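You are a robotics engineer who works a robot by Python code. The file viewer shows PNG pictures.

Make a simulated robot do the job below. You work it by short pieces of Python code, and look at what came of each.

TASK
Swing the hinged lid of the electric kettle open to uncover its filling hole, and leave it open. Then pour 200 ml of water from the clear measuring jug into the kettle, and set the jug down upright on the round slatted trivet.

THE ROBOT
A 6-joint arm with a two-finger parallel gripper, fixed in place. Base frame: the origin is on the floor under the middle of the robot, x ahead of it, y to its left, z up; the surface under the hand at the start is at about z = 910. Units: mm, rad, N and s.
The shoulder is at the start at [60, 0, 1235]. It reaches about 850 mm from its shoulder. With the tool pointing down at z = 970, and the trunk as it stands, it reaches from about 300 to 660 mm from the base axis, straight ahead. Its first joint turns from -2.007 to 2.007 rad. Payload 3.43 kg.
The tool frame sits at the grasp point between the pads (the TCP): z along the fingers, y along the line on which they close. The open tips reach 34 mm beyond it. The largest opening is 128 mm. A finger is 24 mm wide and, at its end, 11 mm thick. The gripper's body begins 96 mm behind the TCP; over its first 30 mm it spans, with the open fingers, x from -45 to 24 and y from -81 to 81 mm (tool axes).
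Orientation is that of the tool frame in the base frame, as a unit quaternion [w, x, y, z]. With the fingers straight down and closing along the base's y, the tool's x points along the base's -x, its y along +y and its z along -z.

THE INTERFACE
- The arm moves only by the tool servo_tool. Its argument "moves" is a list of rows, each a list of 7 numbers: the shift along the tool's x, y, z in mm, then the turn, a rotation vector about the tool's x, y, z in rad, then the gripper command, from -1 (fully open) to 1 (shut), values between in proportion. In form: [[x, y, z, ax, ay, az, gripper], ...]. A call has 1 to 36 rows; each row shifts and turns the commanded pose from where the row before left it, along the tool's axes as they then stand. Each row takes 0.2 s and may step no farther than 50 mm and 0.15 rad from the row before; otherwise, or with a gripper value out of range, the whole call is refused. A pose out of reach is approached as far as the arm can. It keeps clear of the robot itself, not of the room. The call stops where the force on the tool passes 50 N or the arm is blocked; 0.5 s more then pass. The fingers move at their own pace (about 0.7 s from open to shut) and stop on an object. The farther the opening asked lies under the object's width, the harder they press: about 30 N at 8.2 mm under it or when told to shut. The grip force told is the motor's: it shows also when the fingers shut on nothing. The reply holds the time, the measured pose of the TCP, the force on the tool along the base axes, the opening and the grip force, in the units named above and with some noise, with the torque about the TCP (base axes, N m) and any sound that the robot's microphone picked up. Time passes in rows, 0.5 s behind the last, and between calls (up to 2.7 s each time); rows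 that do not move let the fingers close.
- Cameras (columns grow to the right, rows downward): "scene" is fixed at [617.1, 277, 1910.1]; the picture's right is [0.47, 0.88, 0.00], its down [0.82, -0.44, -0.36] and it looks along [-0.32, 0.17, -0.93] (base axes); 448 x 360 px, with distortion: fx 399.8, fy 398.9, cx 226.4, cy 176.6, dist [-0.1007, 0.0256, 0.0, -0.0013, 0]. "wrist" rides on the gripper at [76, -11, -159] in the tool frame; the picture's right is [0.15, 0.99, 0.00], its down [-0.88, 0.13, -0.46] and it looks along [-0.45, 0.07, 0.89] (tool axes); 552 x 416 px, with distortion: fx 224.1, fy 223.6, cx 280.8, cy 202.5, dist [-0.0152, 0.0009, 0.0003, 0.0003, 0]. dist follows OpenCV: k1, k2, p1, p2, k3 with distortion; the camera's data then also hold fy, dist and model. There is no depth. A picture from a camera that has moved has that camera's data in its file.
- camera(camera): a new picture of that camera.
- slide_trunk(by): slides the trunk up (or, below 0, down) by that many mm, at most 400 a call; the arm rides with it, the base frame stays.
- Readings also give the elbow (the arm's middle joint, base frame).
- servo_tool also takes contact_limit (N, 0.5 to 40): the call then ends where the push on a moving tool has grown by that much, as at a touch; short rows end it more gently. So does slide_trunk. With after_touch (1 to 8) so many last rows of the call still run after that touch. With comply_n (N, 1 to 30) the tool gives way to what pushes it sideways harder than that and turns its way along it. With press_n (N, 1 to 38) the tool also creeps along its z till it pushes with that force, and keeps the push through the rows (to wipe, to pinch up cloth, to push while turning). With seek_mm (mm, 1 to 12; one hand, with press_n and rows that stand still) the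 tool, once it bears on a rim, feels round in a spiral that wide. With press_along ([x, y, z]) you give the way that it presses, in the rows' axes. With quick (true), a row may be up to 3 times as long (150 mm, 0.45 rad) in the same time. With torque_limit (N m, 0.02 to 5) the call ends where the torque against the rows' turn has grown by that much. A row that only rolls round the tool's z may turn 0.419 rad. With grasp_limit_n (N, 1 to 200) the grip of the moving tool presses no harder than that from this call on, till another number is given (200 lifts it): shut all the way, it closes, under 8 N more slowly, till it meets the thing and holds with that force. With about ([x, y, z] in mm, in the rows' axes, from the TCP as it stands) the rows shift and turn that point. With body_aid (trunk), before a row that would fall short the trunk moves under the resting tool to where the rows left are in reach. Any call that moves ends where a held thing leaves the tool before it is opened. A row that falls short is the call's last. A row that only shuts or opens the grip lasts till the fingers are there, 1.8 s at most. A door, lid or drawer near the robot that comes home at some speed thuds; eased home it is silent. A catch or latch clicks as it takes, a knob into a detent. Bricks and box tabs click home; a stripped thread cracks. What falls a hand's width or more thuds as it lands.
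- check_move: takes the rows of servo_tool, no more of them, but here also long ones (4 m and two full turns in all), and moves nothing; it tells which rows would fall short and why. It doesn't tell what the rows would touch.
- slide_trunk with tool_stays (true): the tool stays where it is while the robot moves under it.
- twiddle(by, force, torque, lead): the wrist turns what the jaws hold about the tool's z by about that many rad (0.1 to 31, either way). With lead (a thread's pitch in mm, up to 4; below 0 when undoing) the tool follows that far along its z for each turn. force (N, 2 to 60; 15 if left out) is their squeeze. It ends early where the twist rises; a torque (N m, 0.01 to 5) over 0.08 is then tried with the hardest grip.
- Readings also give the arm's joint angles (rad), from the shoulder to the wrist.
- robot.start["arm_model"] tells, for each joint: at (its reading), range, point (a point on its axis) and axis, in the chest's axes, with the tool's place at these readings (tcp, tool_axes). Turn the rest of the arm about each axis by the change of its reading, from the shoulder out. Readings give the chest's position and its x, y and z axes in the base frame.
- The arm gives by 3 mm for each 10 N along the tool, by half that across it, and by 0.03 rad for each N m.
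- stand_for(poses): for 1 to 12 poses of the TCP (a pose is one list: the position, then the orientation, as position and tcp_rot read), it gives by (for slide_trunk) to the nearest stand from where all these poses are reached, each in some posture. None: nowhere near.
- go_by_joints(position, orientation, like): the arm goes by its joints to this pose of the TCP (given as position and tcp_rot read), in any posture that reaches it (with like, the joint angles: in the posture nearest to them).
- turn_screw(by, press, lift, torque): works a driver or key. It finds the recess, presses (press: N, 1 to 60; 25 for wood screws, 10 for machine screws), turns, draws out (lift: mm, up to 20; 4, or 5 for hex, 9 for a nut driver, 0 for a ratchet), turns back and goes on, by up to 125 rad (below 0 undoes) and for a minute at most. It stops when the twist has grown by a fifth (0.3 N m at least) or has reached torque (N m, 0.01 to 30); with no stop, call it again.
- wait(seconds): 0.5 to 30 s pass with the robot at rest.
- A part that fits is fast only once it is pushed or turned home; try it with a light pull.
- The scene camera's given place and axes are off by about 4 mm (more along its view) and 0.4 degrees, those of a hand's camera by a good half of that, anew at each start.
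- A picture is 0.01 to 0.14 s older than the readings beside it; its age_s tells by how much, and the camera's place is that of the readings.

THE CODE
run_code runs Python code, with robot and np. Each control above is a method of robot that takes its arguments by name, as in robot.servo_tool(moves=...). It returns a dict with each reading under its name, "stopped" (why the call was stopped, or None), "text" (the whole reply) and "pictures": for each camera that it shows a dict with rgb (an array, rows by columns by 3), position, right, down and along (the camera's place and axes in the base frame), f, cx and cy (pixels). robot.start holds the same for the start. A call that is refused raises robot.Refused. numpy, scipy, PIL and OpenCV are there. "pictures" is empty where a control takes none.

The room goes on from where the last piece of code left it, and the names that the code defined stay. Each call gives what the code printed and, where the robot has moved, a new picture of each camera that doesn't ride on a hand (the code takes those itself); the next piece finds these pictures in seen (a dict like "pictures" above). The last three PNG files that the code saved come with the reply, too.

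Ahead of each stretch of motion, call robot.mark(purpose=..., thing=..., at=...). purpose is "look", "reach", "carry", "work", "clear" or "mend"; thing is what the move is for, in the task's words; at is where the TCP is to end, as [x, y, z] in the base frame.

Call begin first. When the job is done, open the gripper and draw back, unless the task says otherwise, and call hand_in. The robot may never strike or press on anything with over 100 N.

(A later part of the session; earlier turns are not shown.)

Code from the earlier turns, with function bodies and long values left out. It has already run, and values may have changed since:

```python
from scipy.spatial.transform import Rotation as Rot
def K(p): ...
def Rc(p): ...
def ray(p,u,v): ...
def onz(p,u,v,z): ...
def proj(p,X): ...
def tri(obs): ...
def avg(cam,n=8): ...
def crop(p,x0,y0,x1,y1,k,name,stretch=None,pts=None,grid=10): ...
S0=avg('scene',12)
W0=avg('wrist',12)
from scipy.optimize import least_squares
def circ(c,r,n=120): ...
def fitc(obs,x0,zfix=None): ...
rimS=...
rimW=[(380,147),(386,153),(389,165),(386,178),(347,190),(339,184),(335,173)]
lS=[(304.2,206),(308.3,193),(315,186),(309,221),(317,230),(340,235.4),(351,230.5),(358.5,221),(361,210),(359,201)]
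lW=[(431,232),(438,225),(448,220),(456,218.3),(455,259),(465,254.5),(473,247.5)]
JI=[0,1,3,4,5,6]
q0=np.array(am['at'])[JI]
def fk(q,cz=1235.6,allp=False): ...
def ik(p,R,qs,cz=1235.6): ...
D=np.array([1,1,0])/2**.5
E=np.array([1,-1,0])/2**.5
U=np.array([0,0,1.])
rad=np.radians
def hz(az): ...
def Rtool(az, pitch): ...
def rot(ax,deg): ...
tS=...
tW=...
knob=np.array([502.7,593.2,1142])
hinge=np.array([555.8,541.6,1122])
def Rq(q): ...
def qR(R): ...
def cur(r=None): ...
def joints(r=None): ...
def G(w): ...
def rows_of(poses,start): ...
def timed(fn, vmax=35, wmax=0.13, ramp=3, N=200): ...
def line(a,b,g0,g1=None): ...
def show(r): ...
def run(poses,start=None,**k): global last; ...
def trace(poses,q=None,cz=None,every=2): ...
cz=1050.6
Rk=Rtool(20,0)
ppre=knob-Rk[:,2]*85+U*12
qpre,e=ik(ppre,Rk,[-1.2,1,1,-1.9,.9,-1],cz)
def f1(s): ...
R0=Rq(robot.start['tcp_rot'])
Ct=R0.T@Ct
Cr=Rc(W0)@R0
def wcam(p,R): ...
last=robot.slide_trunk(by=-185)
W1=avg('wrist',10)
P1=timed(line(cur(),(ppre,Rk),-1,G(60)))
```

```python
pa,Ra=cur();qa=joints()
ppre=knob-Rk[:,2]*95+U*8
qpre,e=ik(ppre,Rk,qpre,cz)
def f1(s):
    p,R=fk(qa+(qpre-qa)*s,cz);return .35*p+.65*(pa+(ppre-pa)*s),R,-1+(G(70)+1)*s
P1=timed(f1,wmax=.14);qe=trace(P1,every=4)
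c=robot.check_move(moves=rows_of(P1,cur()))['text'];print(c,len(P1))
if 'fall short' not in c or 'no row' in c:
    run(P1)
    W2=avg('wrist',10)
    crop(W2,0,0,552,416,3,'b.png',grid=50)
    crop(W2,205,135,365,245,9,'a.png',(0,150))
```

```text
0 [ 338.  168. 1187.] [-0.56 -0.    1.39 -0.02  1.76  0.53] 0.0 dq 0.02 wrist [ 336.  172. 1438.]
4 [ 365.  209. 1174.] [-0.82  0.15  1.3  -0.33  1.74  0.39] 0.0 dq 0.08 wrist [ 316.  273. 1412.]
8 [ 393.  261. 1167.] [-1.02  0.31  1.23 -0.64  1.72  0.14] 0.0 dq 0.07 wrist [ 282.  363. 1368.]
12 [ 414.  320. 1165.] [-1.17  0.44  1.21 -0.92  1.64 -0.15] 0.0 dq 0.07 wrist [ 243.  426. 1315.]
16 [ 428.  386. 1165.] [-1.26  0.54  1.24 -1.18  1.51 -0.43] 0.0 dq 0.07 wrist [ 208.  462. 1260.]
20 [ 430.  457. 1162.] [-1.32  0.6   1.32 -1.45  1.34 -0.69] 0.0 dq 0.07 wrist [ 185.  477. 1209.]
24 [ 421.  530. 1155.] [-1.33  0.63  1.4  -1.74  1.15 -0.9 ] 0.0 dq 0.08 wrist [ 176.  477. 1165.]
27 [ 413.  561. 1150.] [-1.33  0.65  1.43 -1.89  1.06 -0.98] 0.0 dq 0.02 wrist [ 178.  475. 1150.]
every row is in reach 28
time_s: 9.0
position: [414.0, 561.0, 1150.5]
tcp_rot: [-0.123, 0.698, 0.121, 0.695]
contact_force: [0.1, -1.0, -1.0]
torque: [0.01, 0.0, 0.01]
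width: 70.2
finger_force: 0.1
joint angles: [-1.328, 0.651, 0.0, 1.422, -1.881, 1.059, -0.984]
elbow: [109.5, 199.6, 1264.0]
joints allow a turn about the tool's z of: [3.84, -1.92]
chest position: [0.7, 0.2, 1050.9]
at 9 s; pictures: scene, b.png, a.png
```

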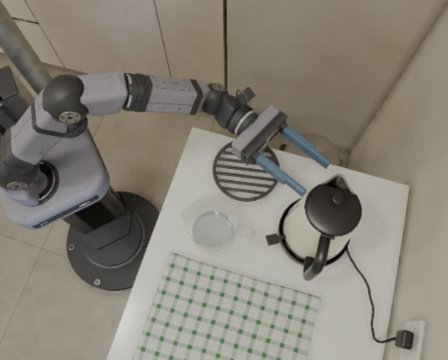

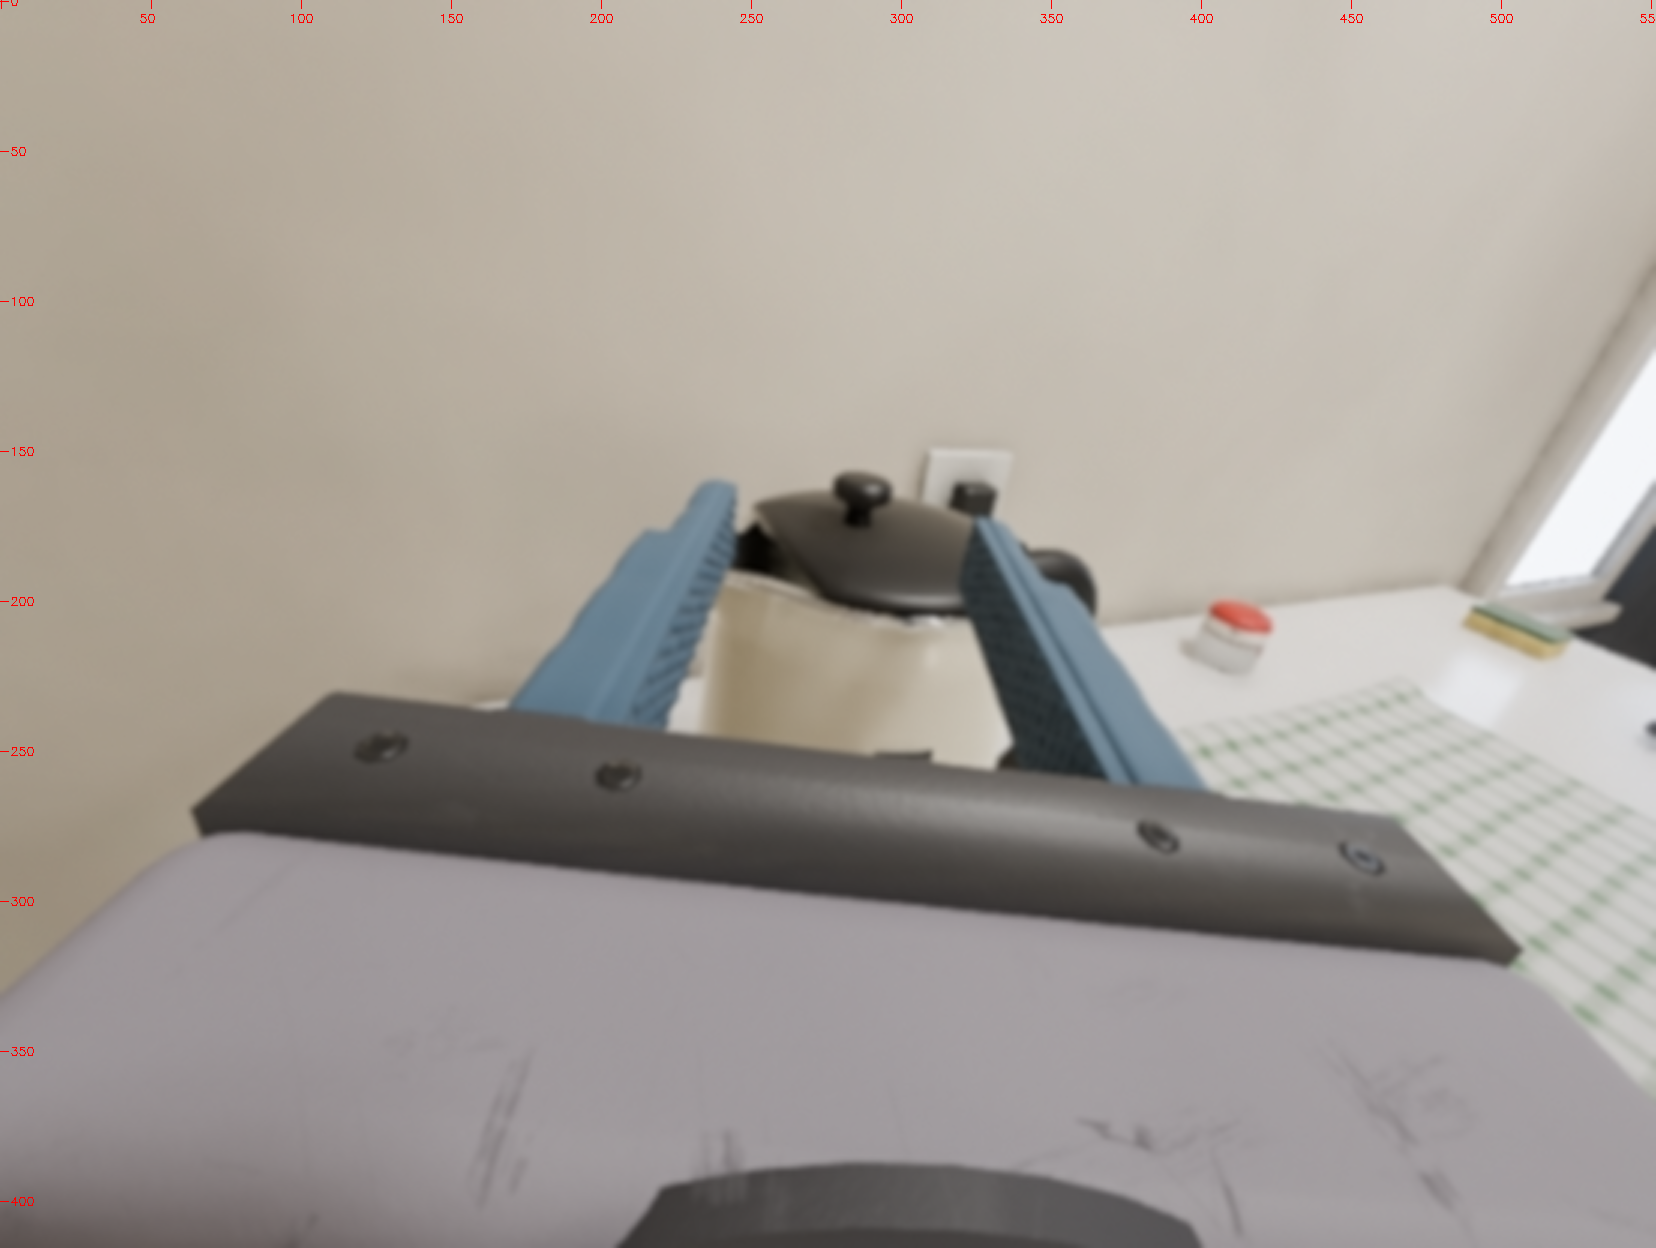

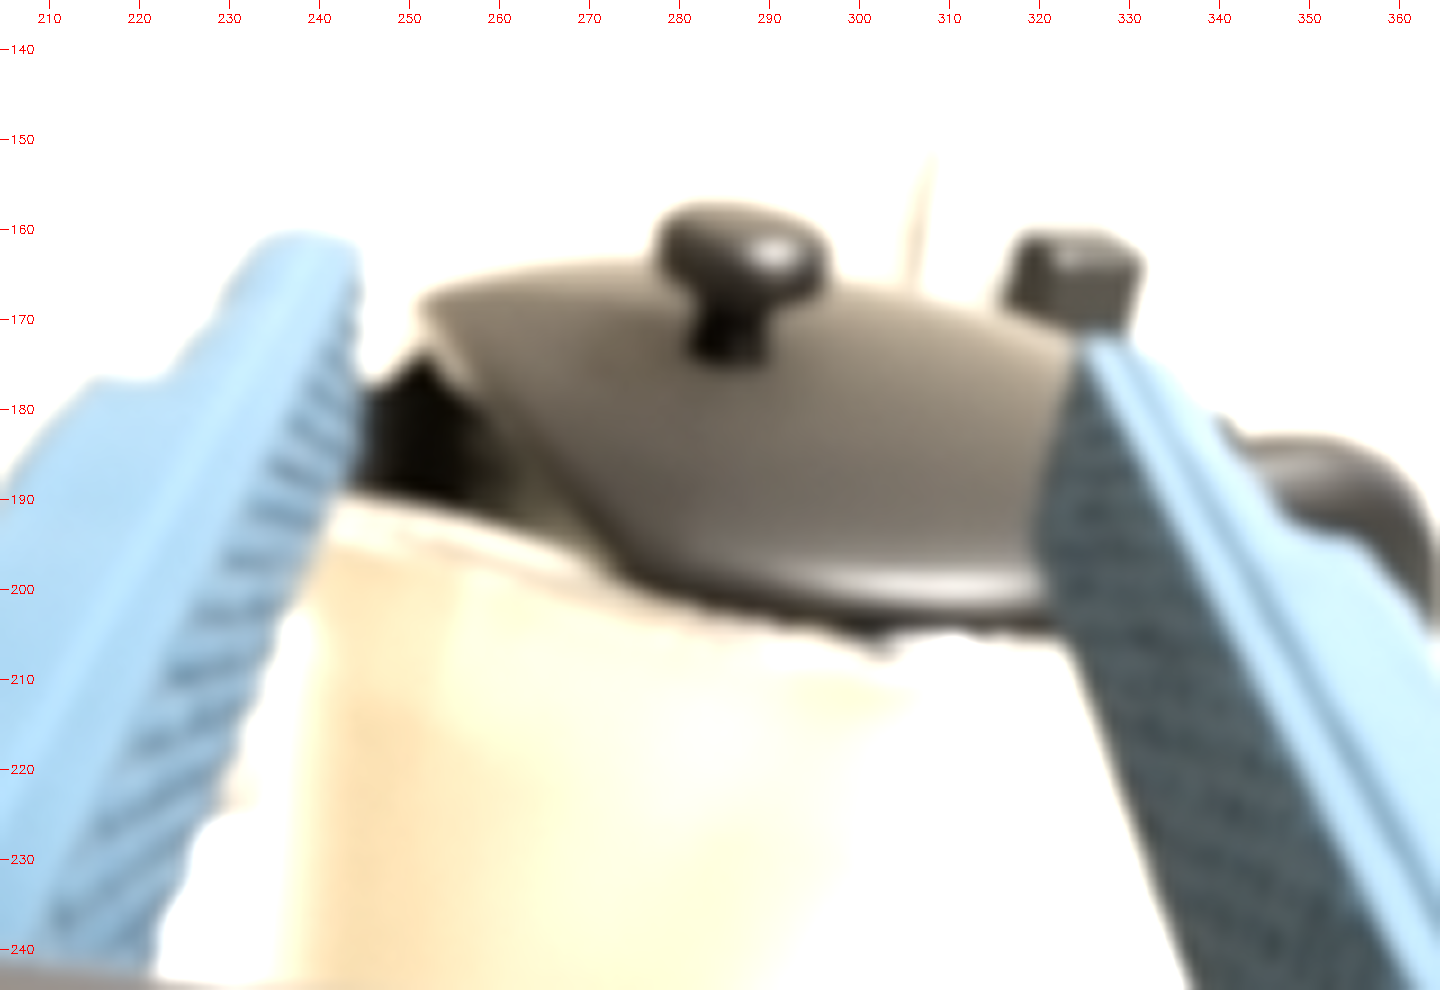

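```python
from scipy import ndimage as ndi
def dots(p,thr):
    im=p['rgb'];g=im[...,1]-.5*(im[...,0]+im[...,2]);g=ndi.gaussian_filter(g,.7)
    m=(g==ndi.maximum_filter(g,5))&(g>thr);out=[]
    for v,u in zip(*np.nonzero(m)):
        if 3<v<im.shape[0]-4 and 3<u<im.shape[1]-4 and im[v-4:v+5,u-4:u+5,1].min()>80:
            du=.5*(g[v,u-1]-g[v,u+1])/(g[v,u-1]-2*g[v,u]+g[v,u+1]);dv=.5*(g[v-1,u]-g[v+1,u])/(g[v-1,u]-2*g[v,u]+g[v+1,u]);out.append((u+du,v+dv))
    return out
dS,d0,d1=dots(S0,18),dots(W0,15),dots(W1,17);print(len(dS),len(d0),len(d1))
tracks=[]
for u,v in dS:
    X=onz(S0,u,v,902);t=[('S0',u,v)]
    for n,p,dd in(('W0',W0,d0),('W1',W1,d1)):
        e=[np.linalg.norm(onz(p,a,b,902)-X) for a,b in dd];j=np.argmin(e)
        if e[j]<9:t.append((n,*dd[j]))
    if len(t)==3:tracks.append(t)
print(len(tracks))
PIC={'S0':S0,'W0':W0,'W1':W1,'W2':W2}
for pair in((0,1),(0,2),(1,2)):
    Z=np.array([tri([(PIC[t[i][0]],*t[i][1:]) for i in pair])[0] for t in tracks]);print(pair,np.median(Z[:,2]),Z[:,2].std())
print('knob',tri([(S0,337.3,198.3),(W2,287,163)]))
print('stem foot',tri([(S0,335.7,197.5),(W2,285,173.5)]))
print('lid corner far',tri([(S0,356,194.5),(W2,251,168.5),(W0,475.5,244.5)]))
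print('lid corner near',tri([(S0,319,183.8),(W2,277,200.5),(W0,465,219)]))
S2=avg('scene',8);pc,Rcur=cur()
tips=[pc+Rcur@[x,y,34] for x in(-12,12) for y in(-35,-46,35,46)]
crop(S2,270,130,350,210,14,'a.png',(0,200),proj(S2,tips))
crop(W2,205,135,365,245,9,'b.png',(0,220),np.r_[proj(W2,tips),proj(W2,circ([511.2,585.5,1117],59.4))])
```

```text
61 59 35
32
(0, 1) 903.5150430133715 1.43038962804878
(0, 2) 905.8648505601175 1.3779179002844768
(1, 2) 912.7207992704382 1.7868243173100626
knob (array([ 503.95,  588.57, 1151.94]), [array([-1. ,  0.8]), array([-1.8, -1.2])])
stem foot (array([ 499.56,  589.27, 1141.05]), [array([-1.7,  1.3]), array([-3. , -2.1])])
lid corner far (array([ 510.69,  637.32, 1128.83]), [array([-1.6,  0.2]), array([-2.4,  0.5]), array([-0. ,  1.6])])
lid corner near (array([ 452.52,  580.56, 1125.95]), [array([-2.5,  0.4]), array([-4.7, -0.4]), array([-0.2,  1.8])])
at 9 s; pictures: a.png, b.png
```

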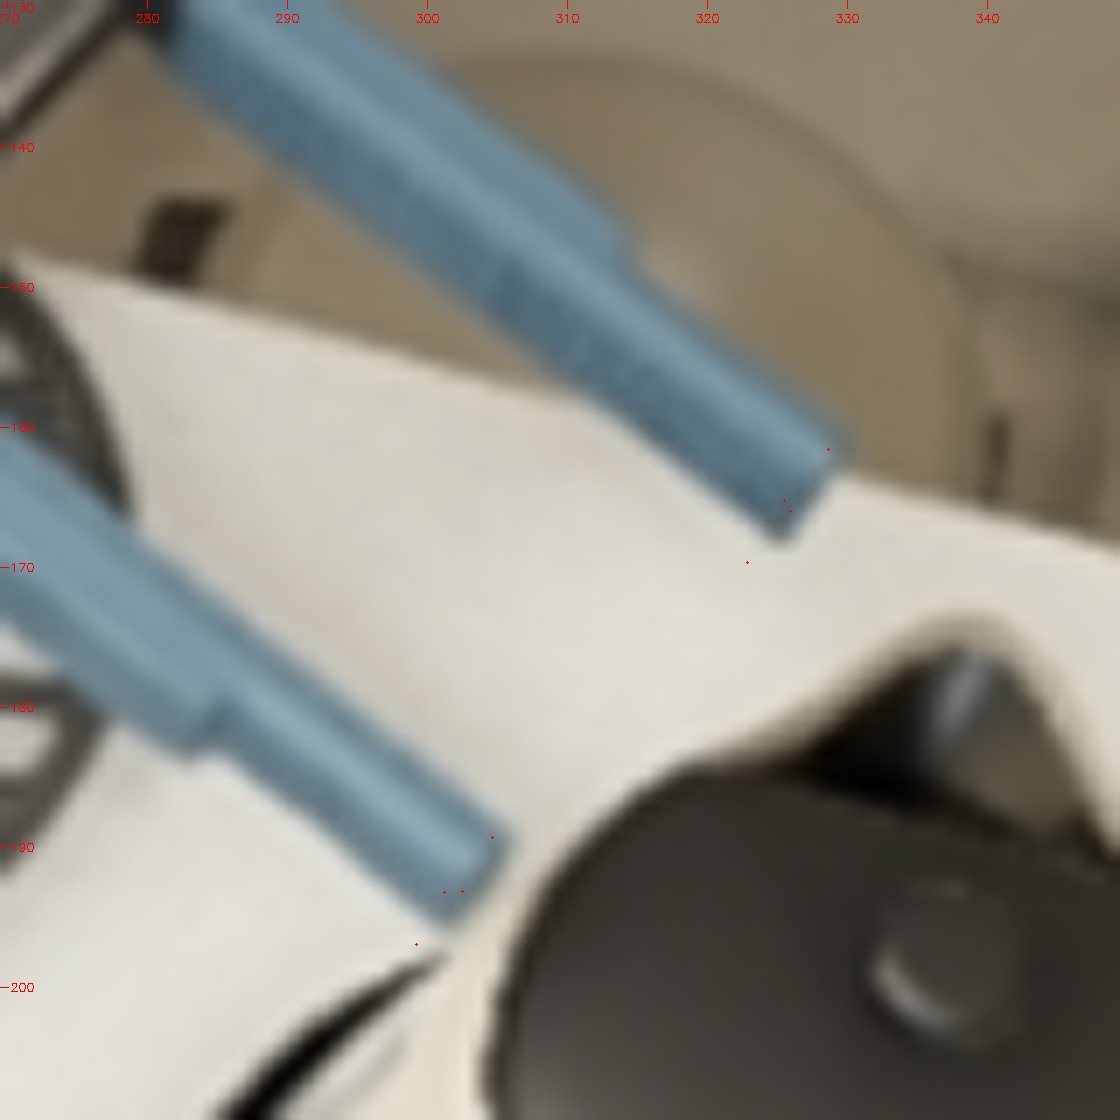

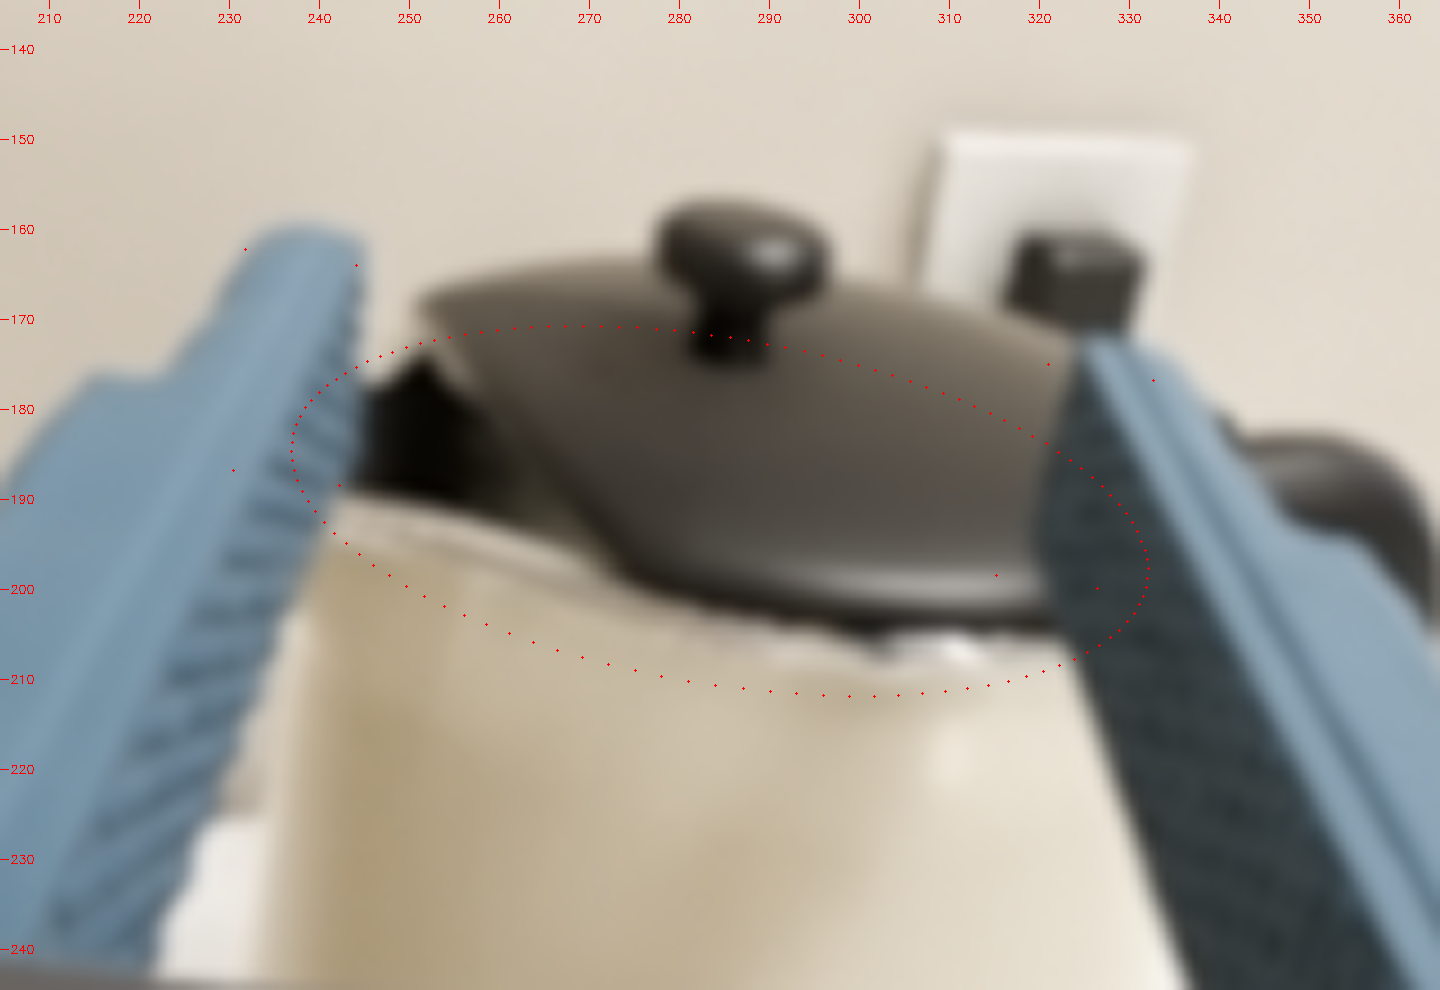

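```python
def adj(p,x):
    c=dict(p);M=Rc(p);u,_,vt=np.linalg.svd(M);M=u@vt
    c['position']=np.array(p['position'])+M.T@x[:3];M2=Rot.from_rotvec(x[3:6]).as_matrix()@M
    c['right'],c['down'],c['along']=M2;return c
ps,Rs=cur(robot.start)
known=[('W2',pc+Rcur@[12,-35.1,34],245.3,161.5),('W2',pc+Rcur@[12,35.1,34],324.5,172),('W2',pc+Rcur@[-12,35.1,34],319.3,195.5),('W2',pc+Rcur@[-12,-35.1,34],244.5,186.5),
('S0',pc+Rcur@[-12,-35.1,34],325.3,168.6),('S0',pc+Rcur@[12,35.1,34],306.5,188.8),('S0',pc+Rcur@[-12,46,34],301.3,196.2),
('W0',ps+Rs@[12,64,34],355,176.8),('W0',ps+Rs@[-12,64,34],348.7,199),('W0',ps+Rs@[12,-64,34],212.3,156.3),('W0',ps+Rs@[-12,-64,34],212.3,180.3)]
free=[[('S0',337.3,198.3),('W2',287,163),('W0',465,246)],
[('S0',356,194.5),('W2',251,168.5),('W0',475.5,244.5)],
[('S0',770/4-.5,508/4-.5),('W0',1264/3-.5,80/3-.5)],
[('S0',1637/4-.5,745/4-.5),('W0',490.5,216.5)],
[('S0',1620/4-.5,1358/4-.5),('W2',323.8,166)]]
def BA(tr,free,known,nplane=2):
    names=[n for n in PIC if n[0]=='W']
    X0=[tri([(PIC[n],u,v) for n,u,v in t])[0] for t in tr+free]
    def cams(x):
        C={'S0':adj(S0,x[:6])}
        for i,n in enumerate(names):C[n]=adj(PIC[n],x[6:12]+x[13+6*i:19+6*i])
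        return C
    def f(x):
        C=cams(x);r=list(x[:12]/np.array([3,3,6,.005,.005,.005,2,2,3,.003,.003,.003]))
        r+=list(x[13:]/np.tile([.4,.4,.4,.001,.001,.001],len(names)))
        for k,t in enumerate(tr+free):
            X,_=tri([(C[n],u,v) for n,u,v in t]);w=1/.6 if k<len(tr) else 1/.8
            for n,u,v in t:r+=list((proj(C[n],X)[0]-[u,v])*w)
            if k<len(tr):r.append((X[2]-x[12]-1)/3)
            elif k-len(tr) in(2,3):r.append((X[2]-x[12])/3)
        for n,X,u,v in known:r+=list((proj(C[n],X)[0]-[u,v])/.7)
        return r
    x0=np.zeros(13+6*len(names));x0[12]=908
    s=least_squares(f,x0,x_scale=np.r_[[1,1,1,.002,.002,.002]*2,1,[1,1,1,.002,.002,.002]*len(names)]);C=cams(s.x)
    print('scene',s.x[:3],s.x[3:6]*57.3,'wrist',s.x[6:9],s.x[9:12]*57.3,'table',s.x[12],s.cost)
    for t in free:print(tri([(C[n],u,v) for n,u,v in t]))
    print([(proj(C[n],X)[0]-[u,v]).round(1) for n,X,u,v in known])
    return s.x,C
xc,C=BA(tracks[::3],free,known)
lW2=[(285,202.5),(295,204),(310,204.5),(320,205.5)]
print('lid',fitc([(C['S0'],lS),(C['W0'],lW),(C['W2'],lW2)],[505,590,1120,57]))
print('stem foot',tri([(C['S0'],335.7,197.5),(C['W2'],285,173.5)]))
print('rim',fitc([(C['S0'],rimS),(C['W0'],rimW),(C['W1'],[(422,171.5),(433,177.5),(441,187),(443.5,196)])],[397,358,1030,57]))
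print('trivet',fitc([(C['S0'],tS),(C['W0'],tW)],[274,522,910,90])[0])
for z in(1126,1130,1134):print(onz(C['S0'],321.3,234,z),onz(C['S0'],333.6,237.3,z),proj(C['W2'],[onz(C['S0'],321.3,234,z),onz(C['S0'],333.6,237.3,z)]))
```

```text
scene [-1.07  1.21  3.22] [0.05 0.16 0.07] wrist [-2.74  1.46  2.81] [ 0.09 -0.03 -0.02] table 909.9468734214413 11.531214894064648
(array([ 503.1 ,  587.78, 1148.43]), [array([0.1, 0.4]), array([ 0.3, -0.3]), array([ 0.4, -0.4])])
(array([ 511.02,  636.02, 1126.43]), [array([-0.2,  0.2]), array([0.1, 0.4]), array([0.6, 0.2])])
(array([ 93.04, 443.43, 908.31]), [array([-0.,  0.]), array([ 0.1, -0.1])])
(array([530.32, 879.58, 910.79]), [array([ 0. , -0.1]), array([-0.1,  0. ])])
(array([ 805.61,  578.57, 1067.96]), [array([ 0.1, -0. ]), array([0.1, 0. ])])
[array([ 1. , -0.4]), array([-0. ,  0.4]), array([-0.8,  0.7]), array([-0.2, -0.4]), array([-0.3,  0.2]), array([ 0.1, -0.3]), array([-0.2, -0. ]), array([ 0.2, -0.9]), array([-0.9,  0.4]), array([ 0.1, -0.6]), array([-0.1,  0.9])]
lid (array([ 510.73,  577.46, 1124.4 ,   59.16]), array([-0.99, -1.76, -1.62, -1.62, -0.62, -0.2 , -0.26, -0.23,  0.58,  0.17,  1.47,  3.71,  3.44,  2.27, -0.27,  0.7 ,  0.01, -0.45, -1.25, -2.9 ,
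       -0.22]))
stem foot (array([ 497.88,  588.65, 1137.58]), [array([-0.7,  0.6]), array([-1.3, -0.9])])
rim (array([ 396.57,  353.5 , 1054.16,   59.26]), array([-0.03, -0.46, -0.54, -0.27, -0.1 , -0.54,  0.38,  0.25,  0.59,  0.28, -0.82, -1.48, -0.88, -0.51,  2.27, -1.7 ,  0.06,  0.84,  1.6 ,  0.24,
        0.29,  0.52]))
trivet [282.15 510.61 924.14  90.08]
[ 546.34  526.92 1126.  ] [ 563.92  545.1  1126.  ] [[338.93 182.49]
 [327.34 175.17]]
[ 546.7   525.64 1130.  ] [ 564.19  543.72 1130.  ] [[340.76 179.81]
 [329.05 172.66]]
[ 547.06  524.35 1134.  ] [ 564.46  542.34 1134.  ] [[342.61 177.1 ]
 [330.78 170.11]]
at 9 s; pictures: none, as the robot has not moved
```

```python
def cw(p): return adj(p,xc[6:12])
def cs(p): return adj(p,xc[:6])
knob=np.array([503.1,587.8,1148.4]);hinge=np.array([555.1,536,1126.])
pg=knob-Rk[:,2]*18+U*3.5
robot.mark(purpose='reach',thing='lid of the electric kettle',at=pg.round().tolist())
P=timed(line(cur(),(pg,Rk),G(70),G(40)),vmax=18,ramp=2)
run(P)
W3=cw(avg('wrist',8));PIC3=W3
crop(W3,200,140,400,270,7,'a.png',(0,200),np.r_[proj(W3,circ(knob,11,40)),proj(W3,[hinge+D*t for t in np.linspace(-12.6,12.6,10)])])
```

```text
time_s: 10.8
position: [486.9, 581.6, 1152.9]
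tcp_rot: [-0.121, 0.696, 0.125, 0.696]
contact_force: [-0.2, 0.1, -0.5]
torque: [0.03, -0.02, 0.02]
width: 38.9
finger_force: 0.1
joint angles: [-1.203, 0.792, 0.0, 1.166, -1.888, 0.915, -1.077]
elbow: [146.6, 220.3, 1233.4]
joints allow a turn about the tool's z of: [4.014, -1.92]
chest position: [0.7, 0.2, 1050.9]
at 11 s; pictures: scene, a.png
```

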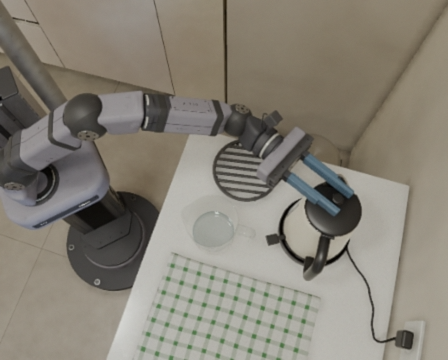

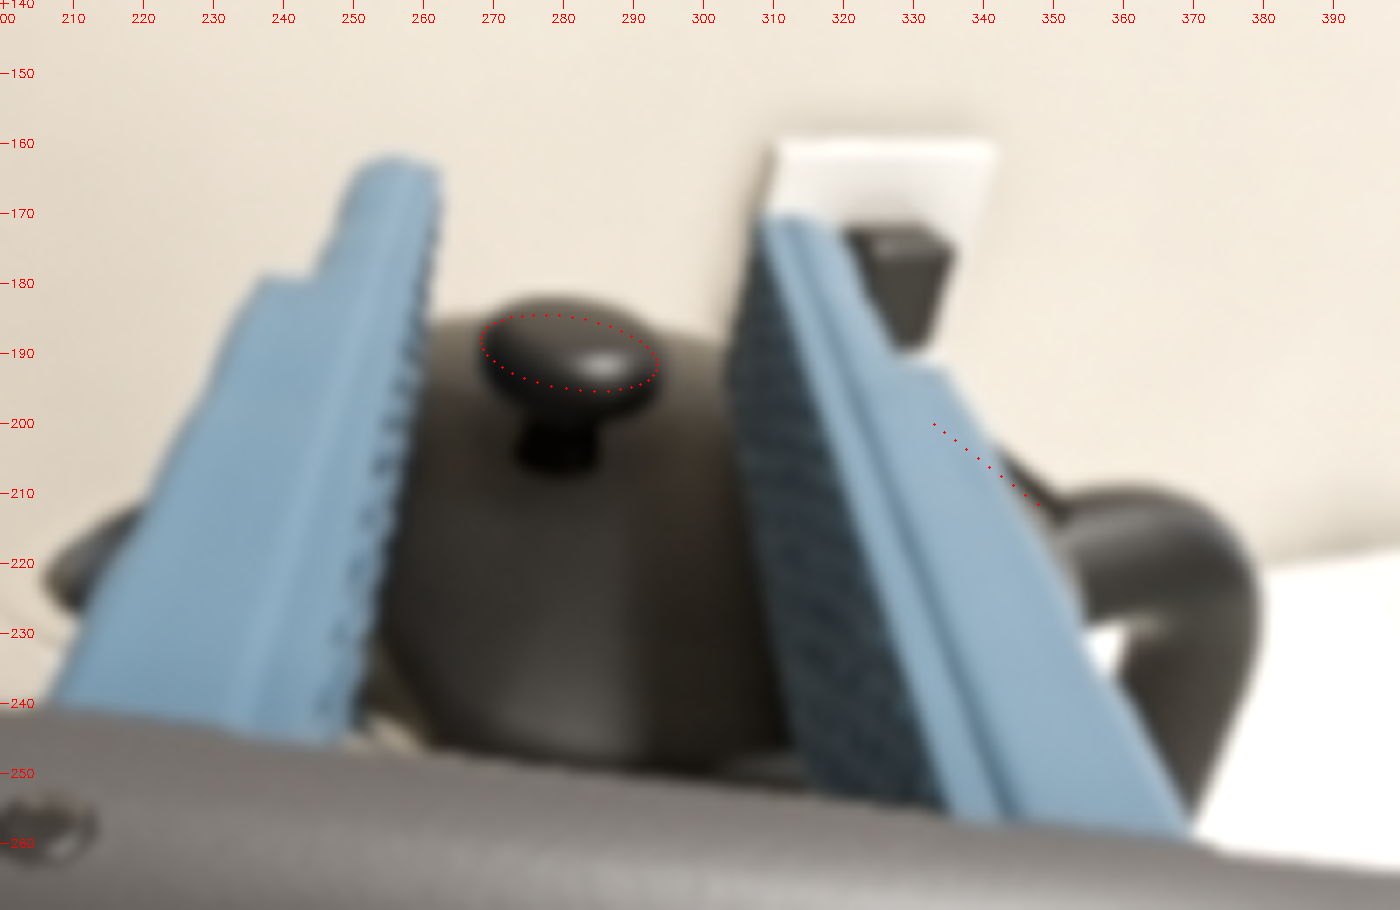

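```python
last=robot.servo_tool(moves=[[-1.5,0,0,0,0,0,1],[0,0,0,0,0,0,1]],grasp_limit_n=15);show(last)
if last['finger_force']<10: last=robot.servo_tool(moves=[[0,0,0,0,0,0,1]]*2);show(last)
pg,Rg=cur();hinge=np.array([555.5,535.6,1126.]);HA=hz(45.3)
def arc(a): Q=rot(HA,a);return hinge+Q@(pg-hinge),Q@Rg,1
trace([arc(a) for a in range(0,121,10)],every=1)
robot.mark(purpose='work',thing='lid of the electric kettle',at=arc(100)[0].round().tolist())
run([arc(a) for a in (1.5,4,7.5,11,14.5,18,21.5,25,28.5,32,35)],contact_limit=12)
W4=cw(avg('wrist',4));crop(W4,150,110,430,290,5,'a.png',(0,200),grid=20)
```

```text
time_s: 11.8
position: [485.4, 581.9, 1150.4]
tcp_rot: [-0.123, 0.696, 0.126, 0.696]
contact_force: [0.9, 1.7, 0.0]
torque: [0.02, -0.06, -0.06]
width: 23.4
finger_force: 12.5
joint angles: [-1.204, 0.792, 0.0, 1.171, -1.895, 0.915, -1.07]
elbow: [146.6, 220.3, 1233.4]
joints allow a turn about the tool's z of: [4.014, -1.92]
chest position: [0.6, 0.7, 1050.9]
0 [ 485.  582. 1150.] [-1.2   0.8   1.17 -1.89  0.91 -1.07] 0.0 dq 0.01 wrist [ 250.  495. 1151.]
1 [ 489.  578. 1164.] [-1.19  0.75  1.13 -1.76  0.85 -1.06] 0.0 dq 0.14 wrist [ 255.  490. 1183.]
2 [ 495.  573. 1177.] [-1.17  0.71  1.11 -1.61  0.78 -1.05] 0.0 dq 0.15 wrist [ 264.  481. 1214.]
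3 [ 502.  566. 1188.] [-1.14  0.67  1.08 -1.45  0.72 -1.06] 0.0 dq 0.16 wrist [ 277.  468. 1242.]
4 [ 510.  557. 1198.] [-1.1   0.63  1.06 -1.28  0.65 -1.08] 0.0 dq 0.17 wrist [ 293.  453. 1266.]
5 [ 520.  548. 1205.] [-1.05  0.6   1.05 -1.09  0.59 -1.12] 0.0 dq 0.19 wrist [ 311.  434. 1286.]
6 [ 530.  538. 1210.] [-0.99  0.57  1.04 -0.87  0.53 -1.18] 0.0 dq 0.22 wrist [ 332.  414. 1302.]
7 [ 540.  528. 1212.] [-0.93  0.55  1.04 -0.62  0.48 -1.27] 0.0 dq 0.25 wrist [ 355.  391. 1312.]
8 [ 551.  517. 1211.] [-0.86  0.54  1.05 -0.33  0.43 -1.41] 0.0 dq 0.29 wrist [ 378.  368. 1316.]
9 [ 561.  507. 1208.] [-0.79  0.54  1.07  0.    0.41 -1.58] 0.0 dq 0.33 wrist [ 401.  345. 1315.]
10 [ 571.  497. 1203.] [-0.72  0.54  1.08  0.35  0.4  -1.77] 0.0 dq 0.35 wrist [ 424.  322. 1307.]
11 [ 580.  488. 1195.] [-0.66  0.55  1.11  0.68  0.42 -1.95] 0.0 dq 0.34 wrist [ 446.  301. 1295.]
12 [ 588.  480. 1185.] [-0.61  0.57  1.14  0.99  0.47 -2.1 ] 0.0 dq 0.3 wrist [ 466.  281. 1277.]
time_s: 14.4
position: [505.9, 561.7, 1192.1]
tcp_rot: [-0.293, 0.786, -0.056, 0.541]
contact_force: [-2.0, -1.6, -3.2]
torque: [0.08, 0.06, 0.0]
width: 23.1
finger_force: 14.4
joint angles: [-1.117, 0.653, 0.0, 1.072, -1.372, 0.686, -1.059]
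elbow: [149.5, 188.1, 1265.5]
joints allow a turn about the tool's z of: [4.014, -1.92]
chest position: [0.7, 0.0, 1050.8]
at 14 s; pictures: scene, a.png
```

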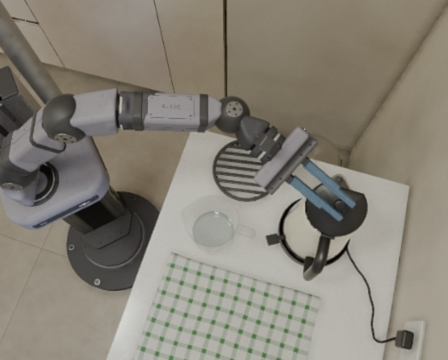

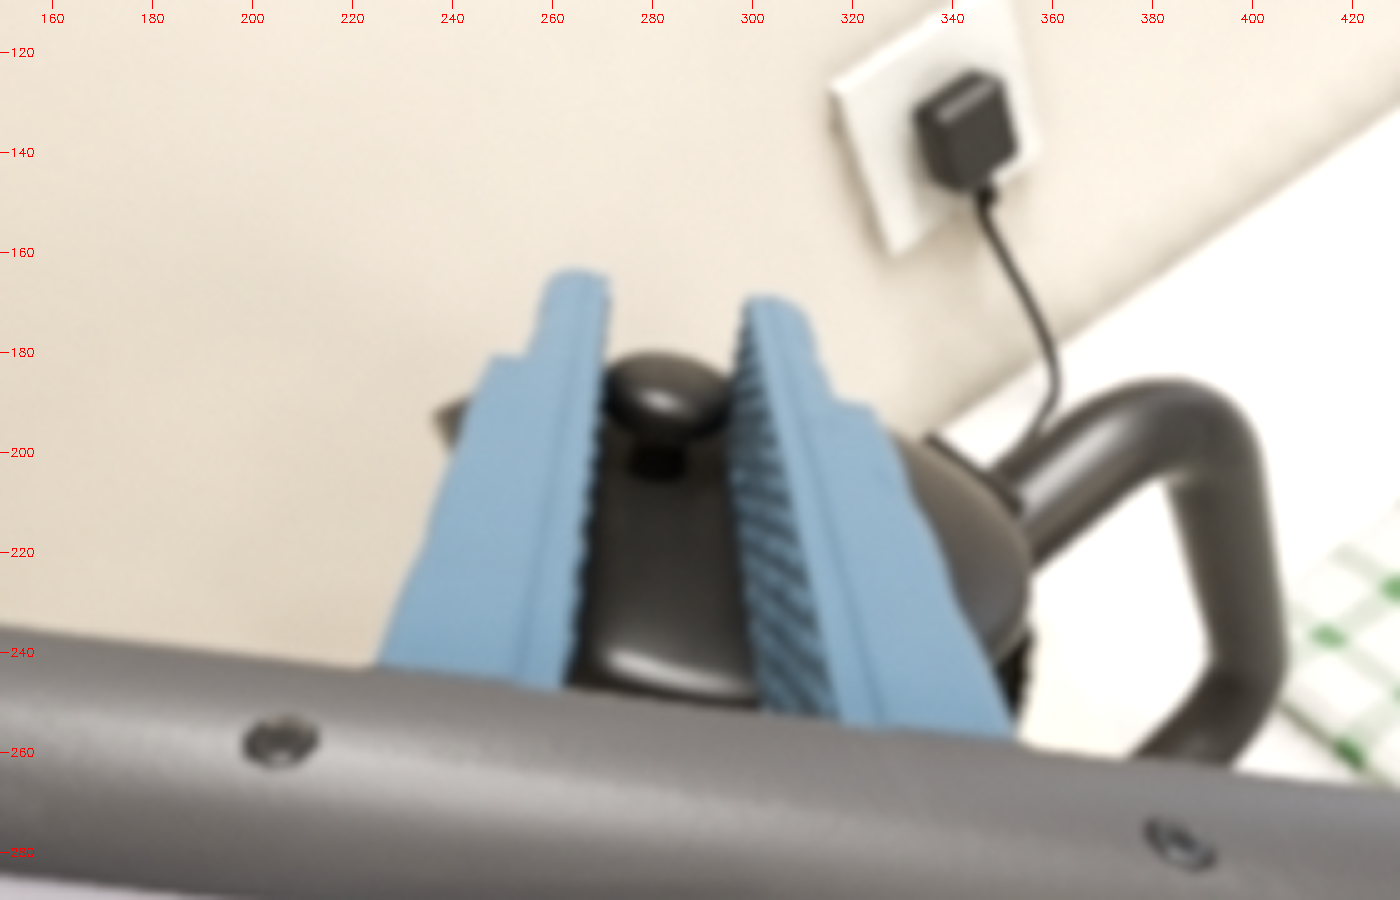

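```python
def arc2(a):
    p,R,g=arc(a);return p-D*.4,R,g
run([arc2(a) for a in np.arange(38.5,84.1,3.5)],start=arc(35)[:2],contact_limit=6)
print(arc2(84)[0])
W4=cw(avg('wrist',4));crop(W4,150,110,430,290,5,'a.png',(0,200),grid=20)
S4=cs(avg('scene',6));crop(S4,260,160,380,290,8,'b.png',(0,180))
dd=dict(S4);dd['rgb']=128+(S4['rgb']-S0['rgb'])*1.5;crop(dd,260,160,380,290,8,'c.png')
```

```text
time_s: 17.7
position: [555.1, 513.8, 1209.2]
tcp_rot: [-0.477, 0.792, -0.29, 0.248]
contact_force: [-1.4, 0.1, -5.7]
torque: [-0.08, -0.01, 0.12]
width: 23.2
finger_force: 14.5
joint angles: [-0.833, 0.539, 0.0, 1.054, -0.206, 0.422, -1.473]
elbow: [182.3, 134.7, 1288.2]
joints allow a turn about the tool's z of: [4.363, -1.571]
chest position: [0.8, 0.6, 1050.8]
[ 554.81  512.65 1210.49]
at 18 s; pictures: scene, a.png, b.png, c.png
```

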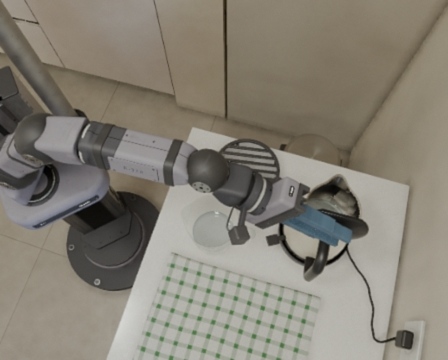

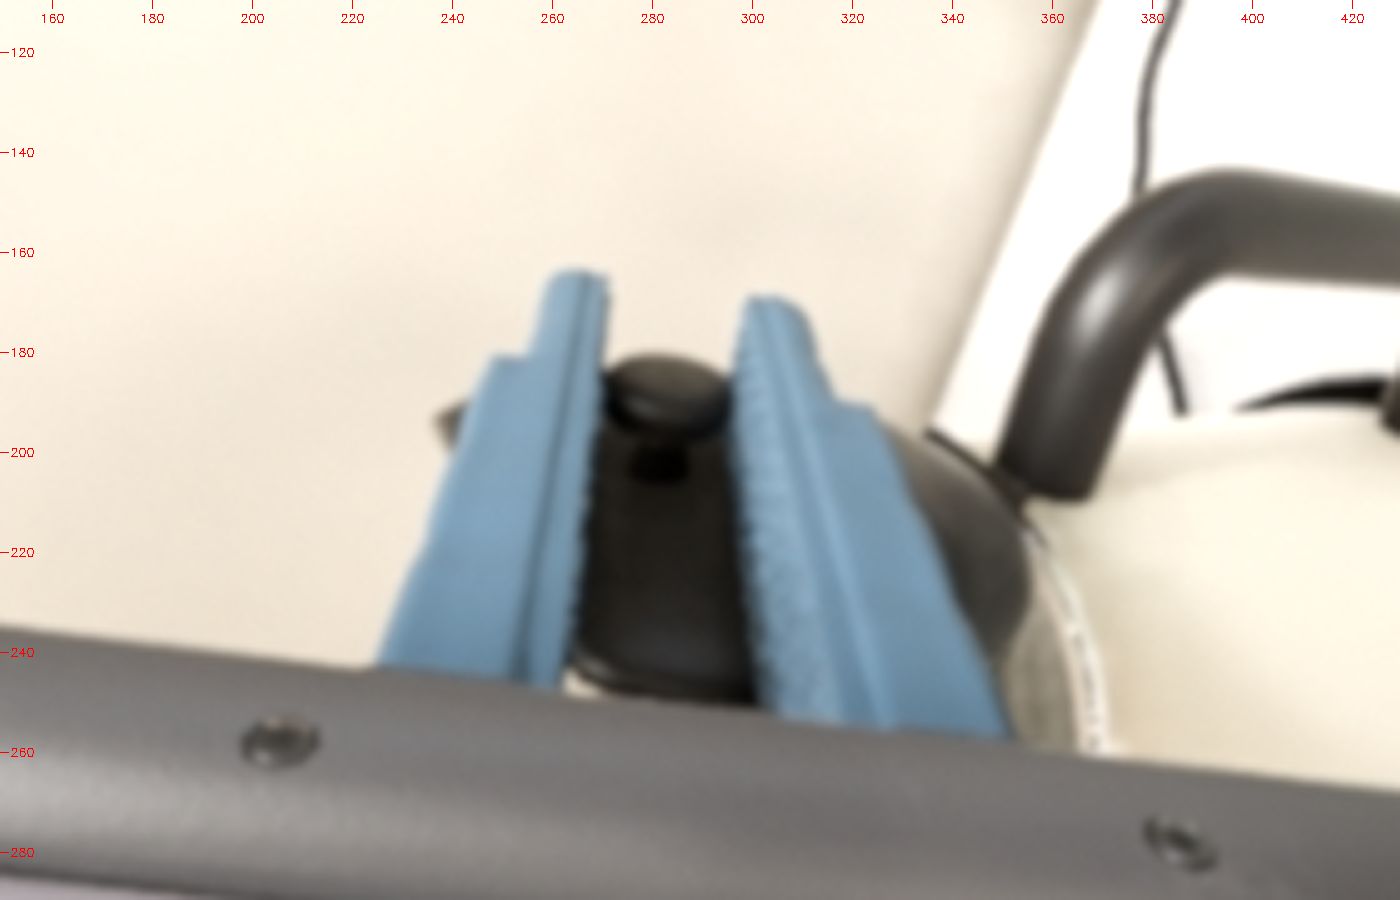

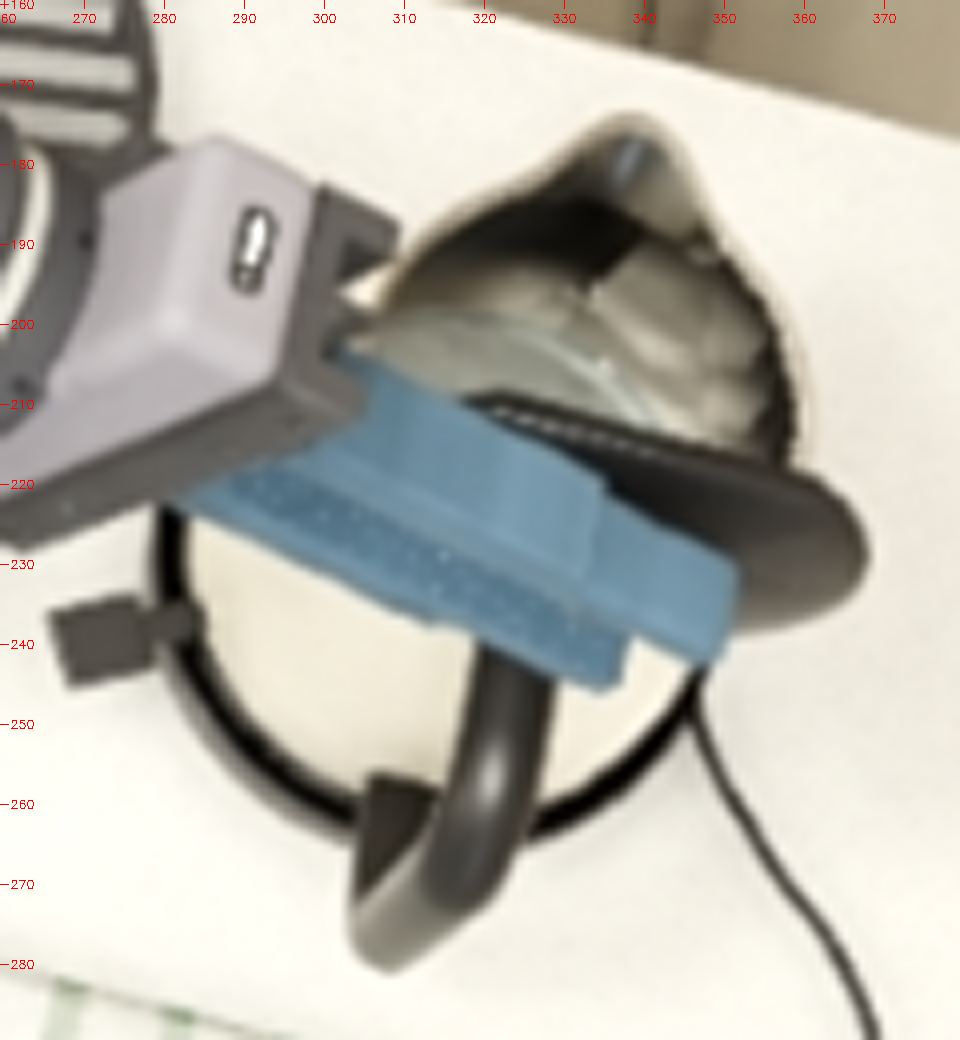

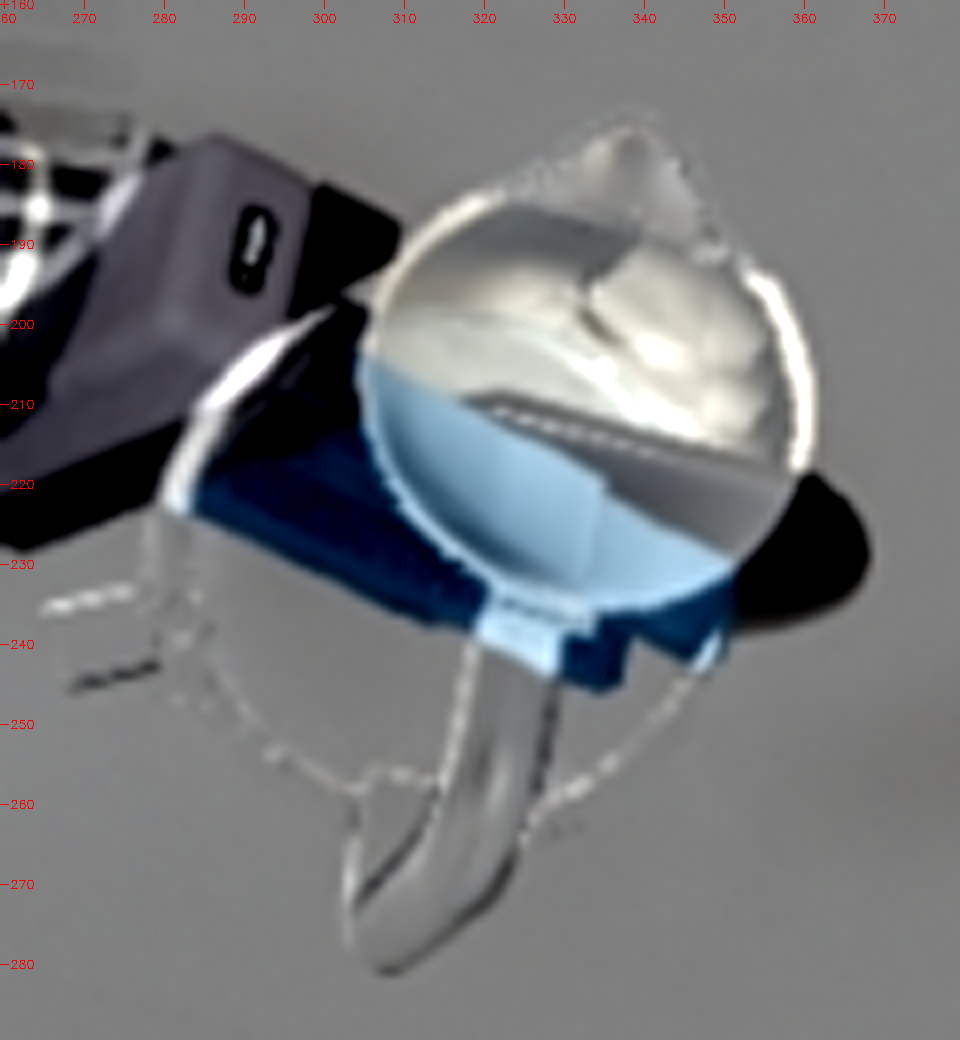

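```python
def arc3(a):
    p,R,g=arc2(a);return p-U*.9*min(1,(a-84)/6),R,g
run([arc3(a) for a in np.arange(86,102.1,2)],start=arc2(84)[:2],contact_limit=3)
print('angle',np.degrees(Rot.from_matrix(cur()[1]@Rg.T).as_rotvec()@HA))
W4=cw(avg('wrist',4));crop(W4,150,110,430,290,5,'a.png',(0,200),grid=20)
S5=cs(avg('scene',6));crop(S5,260,160,380,290,8,'b.png',(0,180))
dd=dict(S4);dd['rgb']=128+(S5['rgb']-S4['rgb'])*1.5;crop(dd,260,160,380,290,8,'c.png')
```

```text
time_s: 19.9
position: [568.7, 500.5, 1207.3]
tcp_rot: [-0.519, 0.764, -0.349, 0.157]
contact_force: [-0.9, 1.4, 0.7]
torque: [0.0, -0.02, 0.05]
width: 22.6
finger_force: 13.1
joint angles: [-0.744, 0.534, 0.0, 1.079, 0.255, 0.396, -1.716]
elbow: [195.0, 121.3, 1288.1]
joints allow a turn about the tool's z of: [4.712, -1.222]
trunk travel left (down, up): [-731.0, 259.0]
chest position: [0.5, 0.3, 1050.8]
chest axes: [[1.0, 0.0, 0.0003], [0.0, 1.0, -0.0001], [-0.0003, 0.0001, 1.0]]
stopped in row 8: the force on the tool changed by as much as was asked; the commanded pose now lies on the row's line, as far along as the tool got
angle 97.23139066049424
at 20 s; pictures: scene, a.png, b.png, c.png
```

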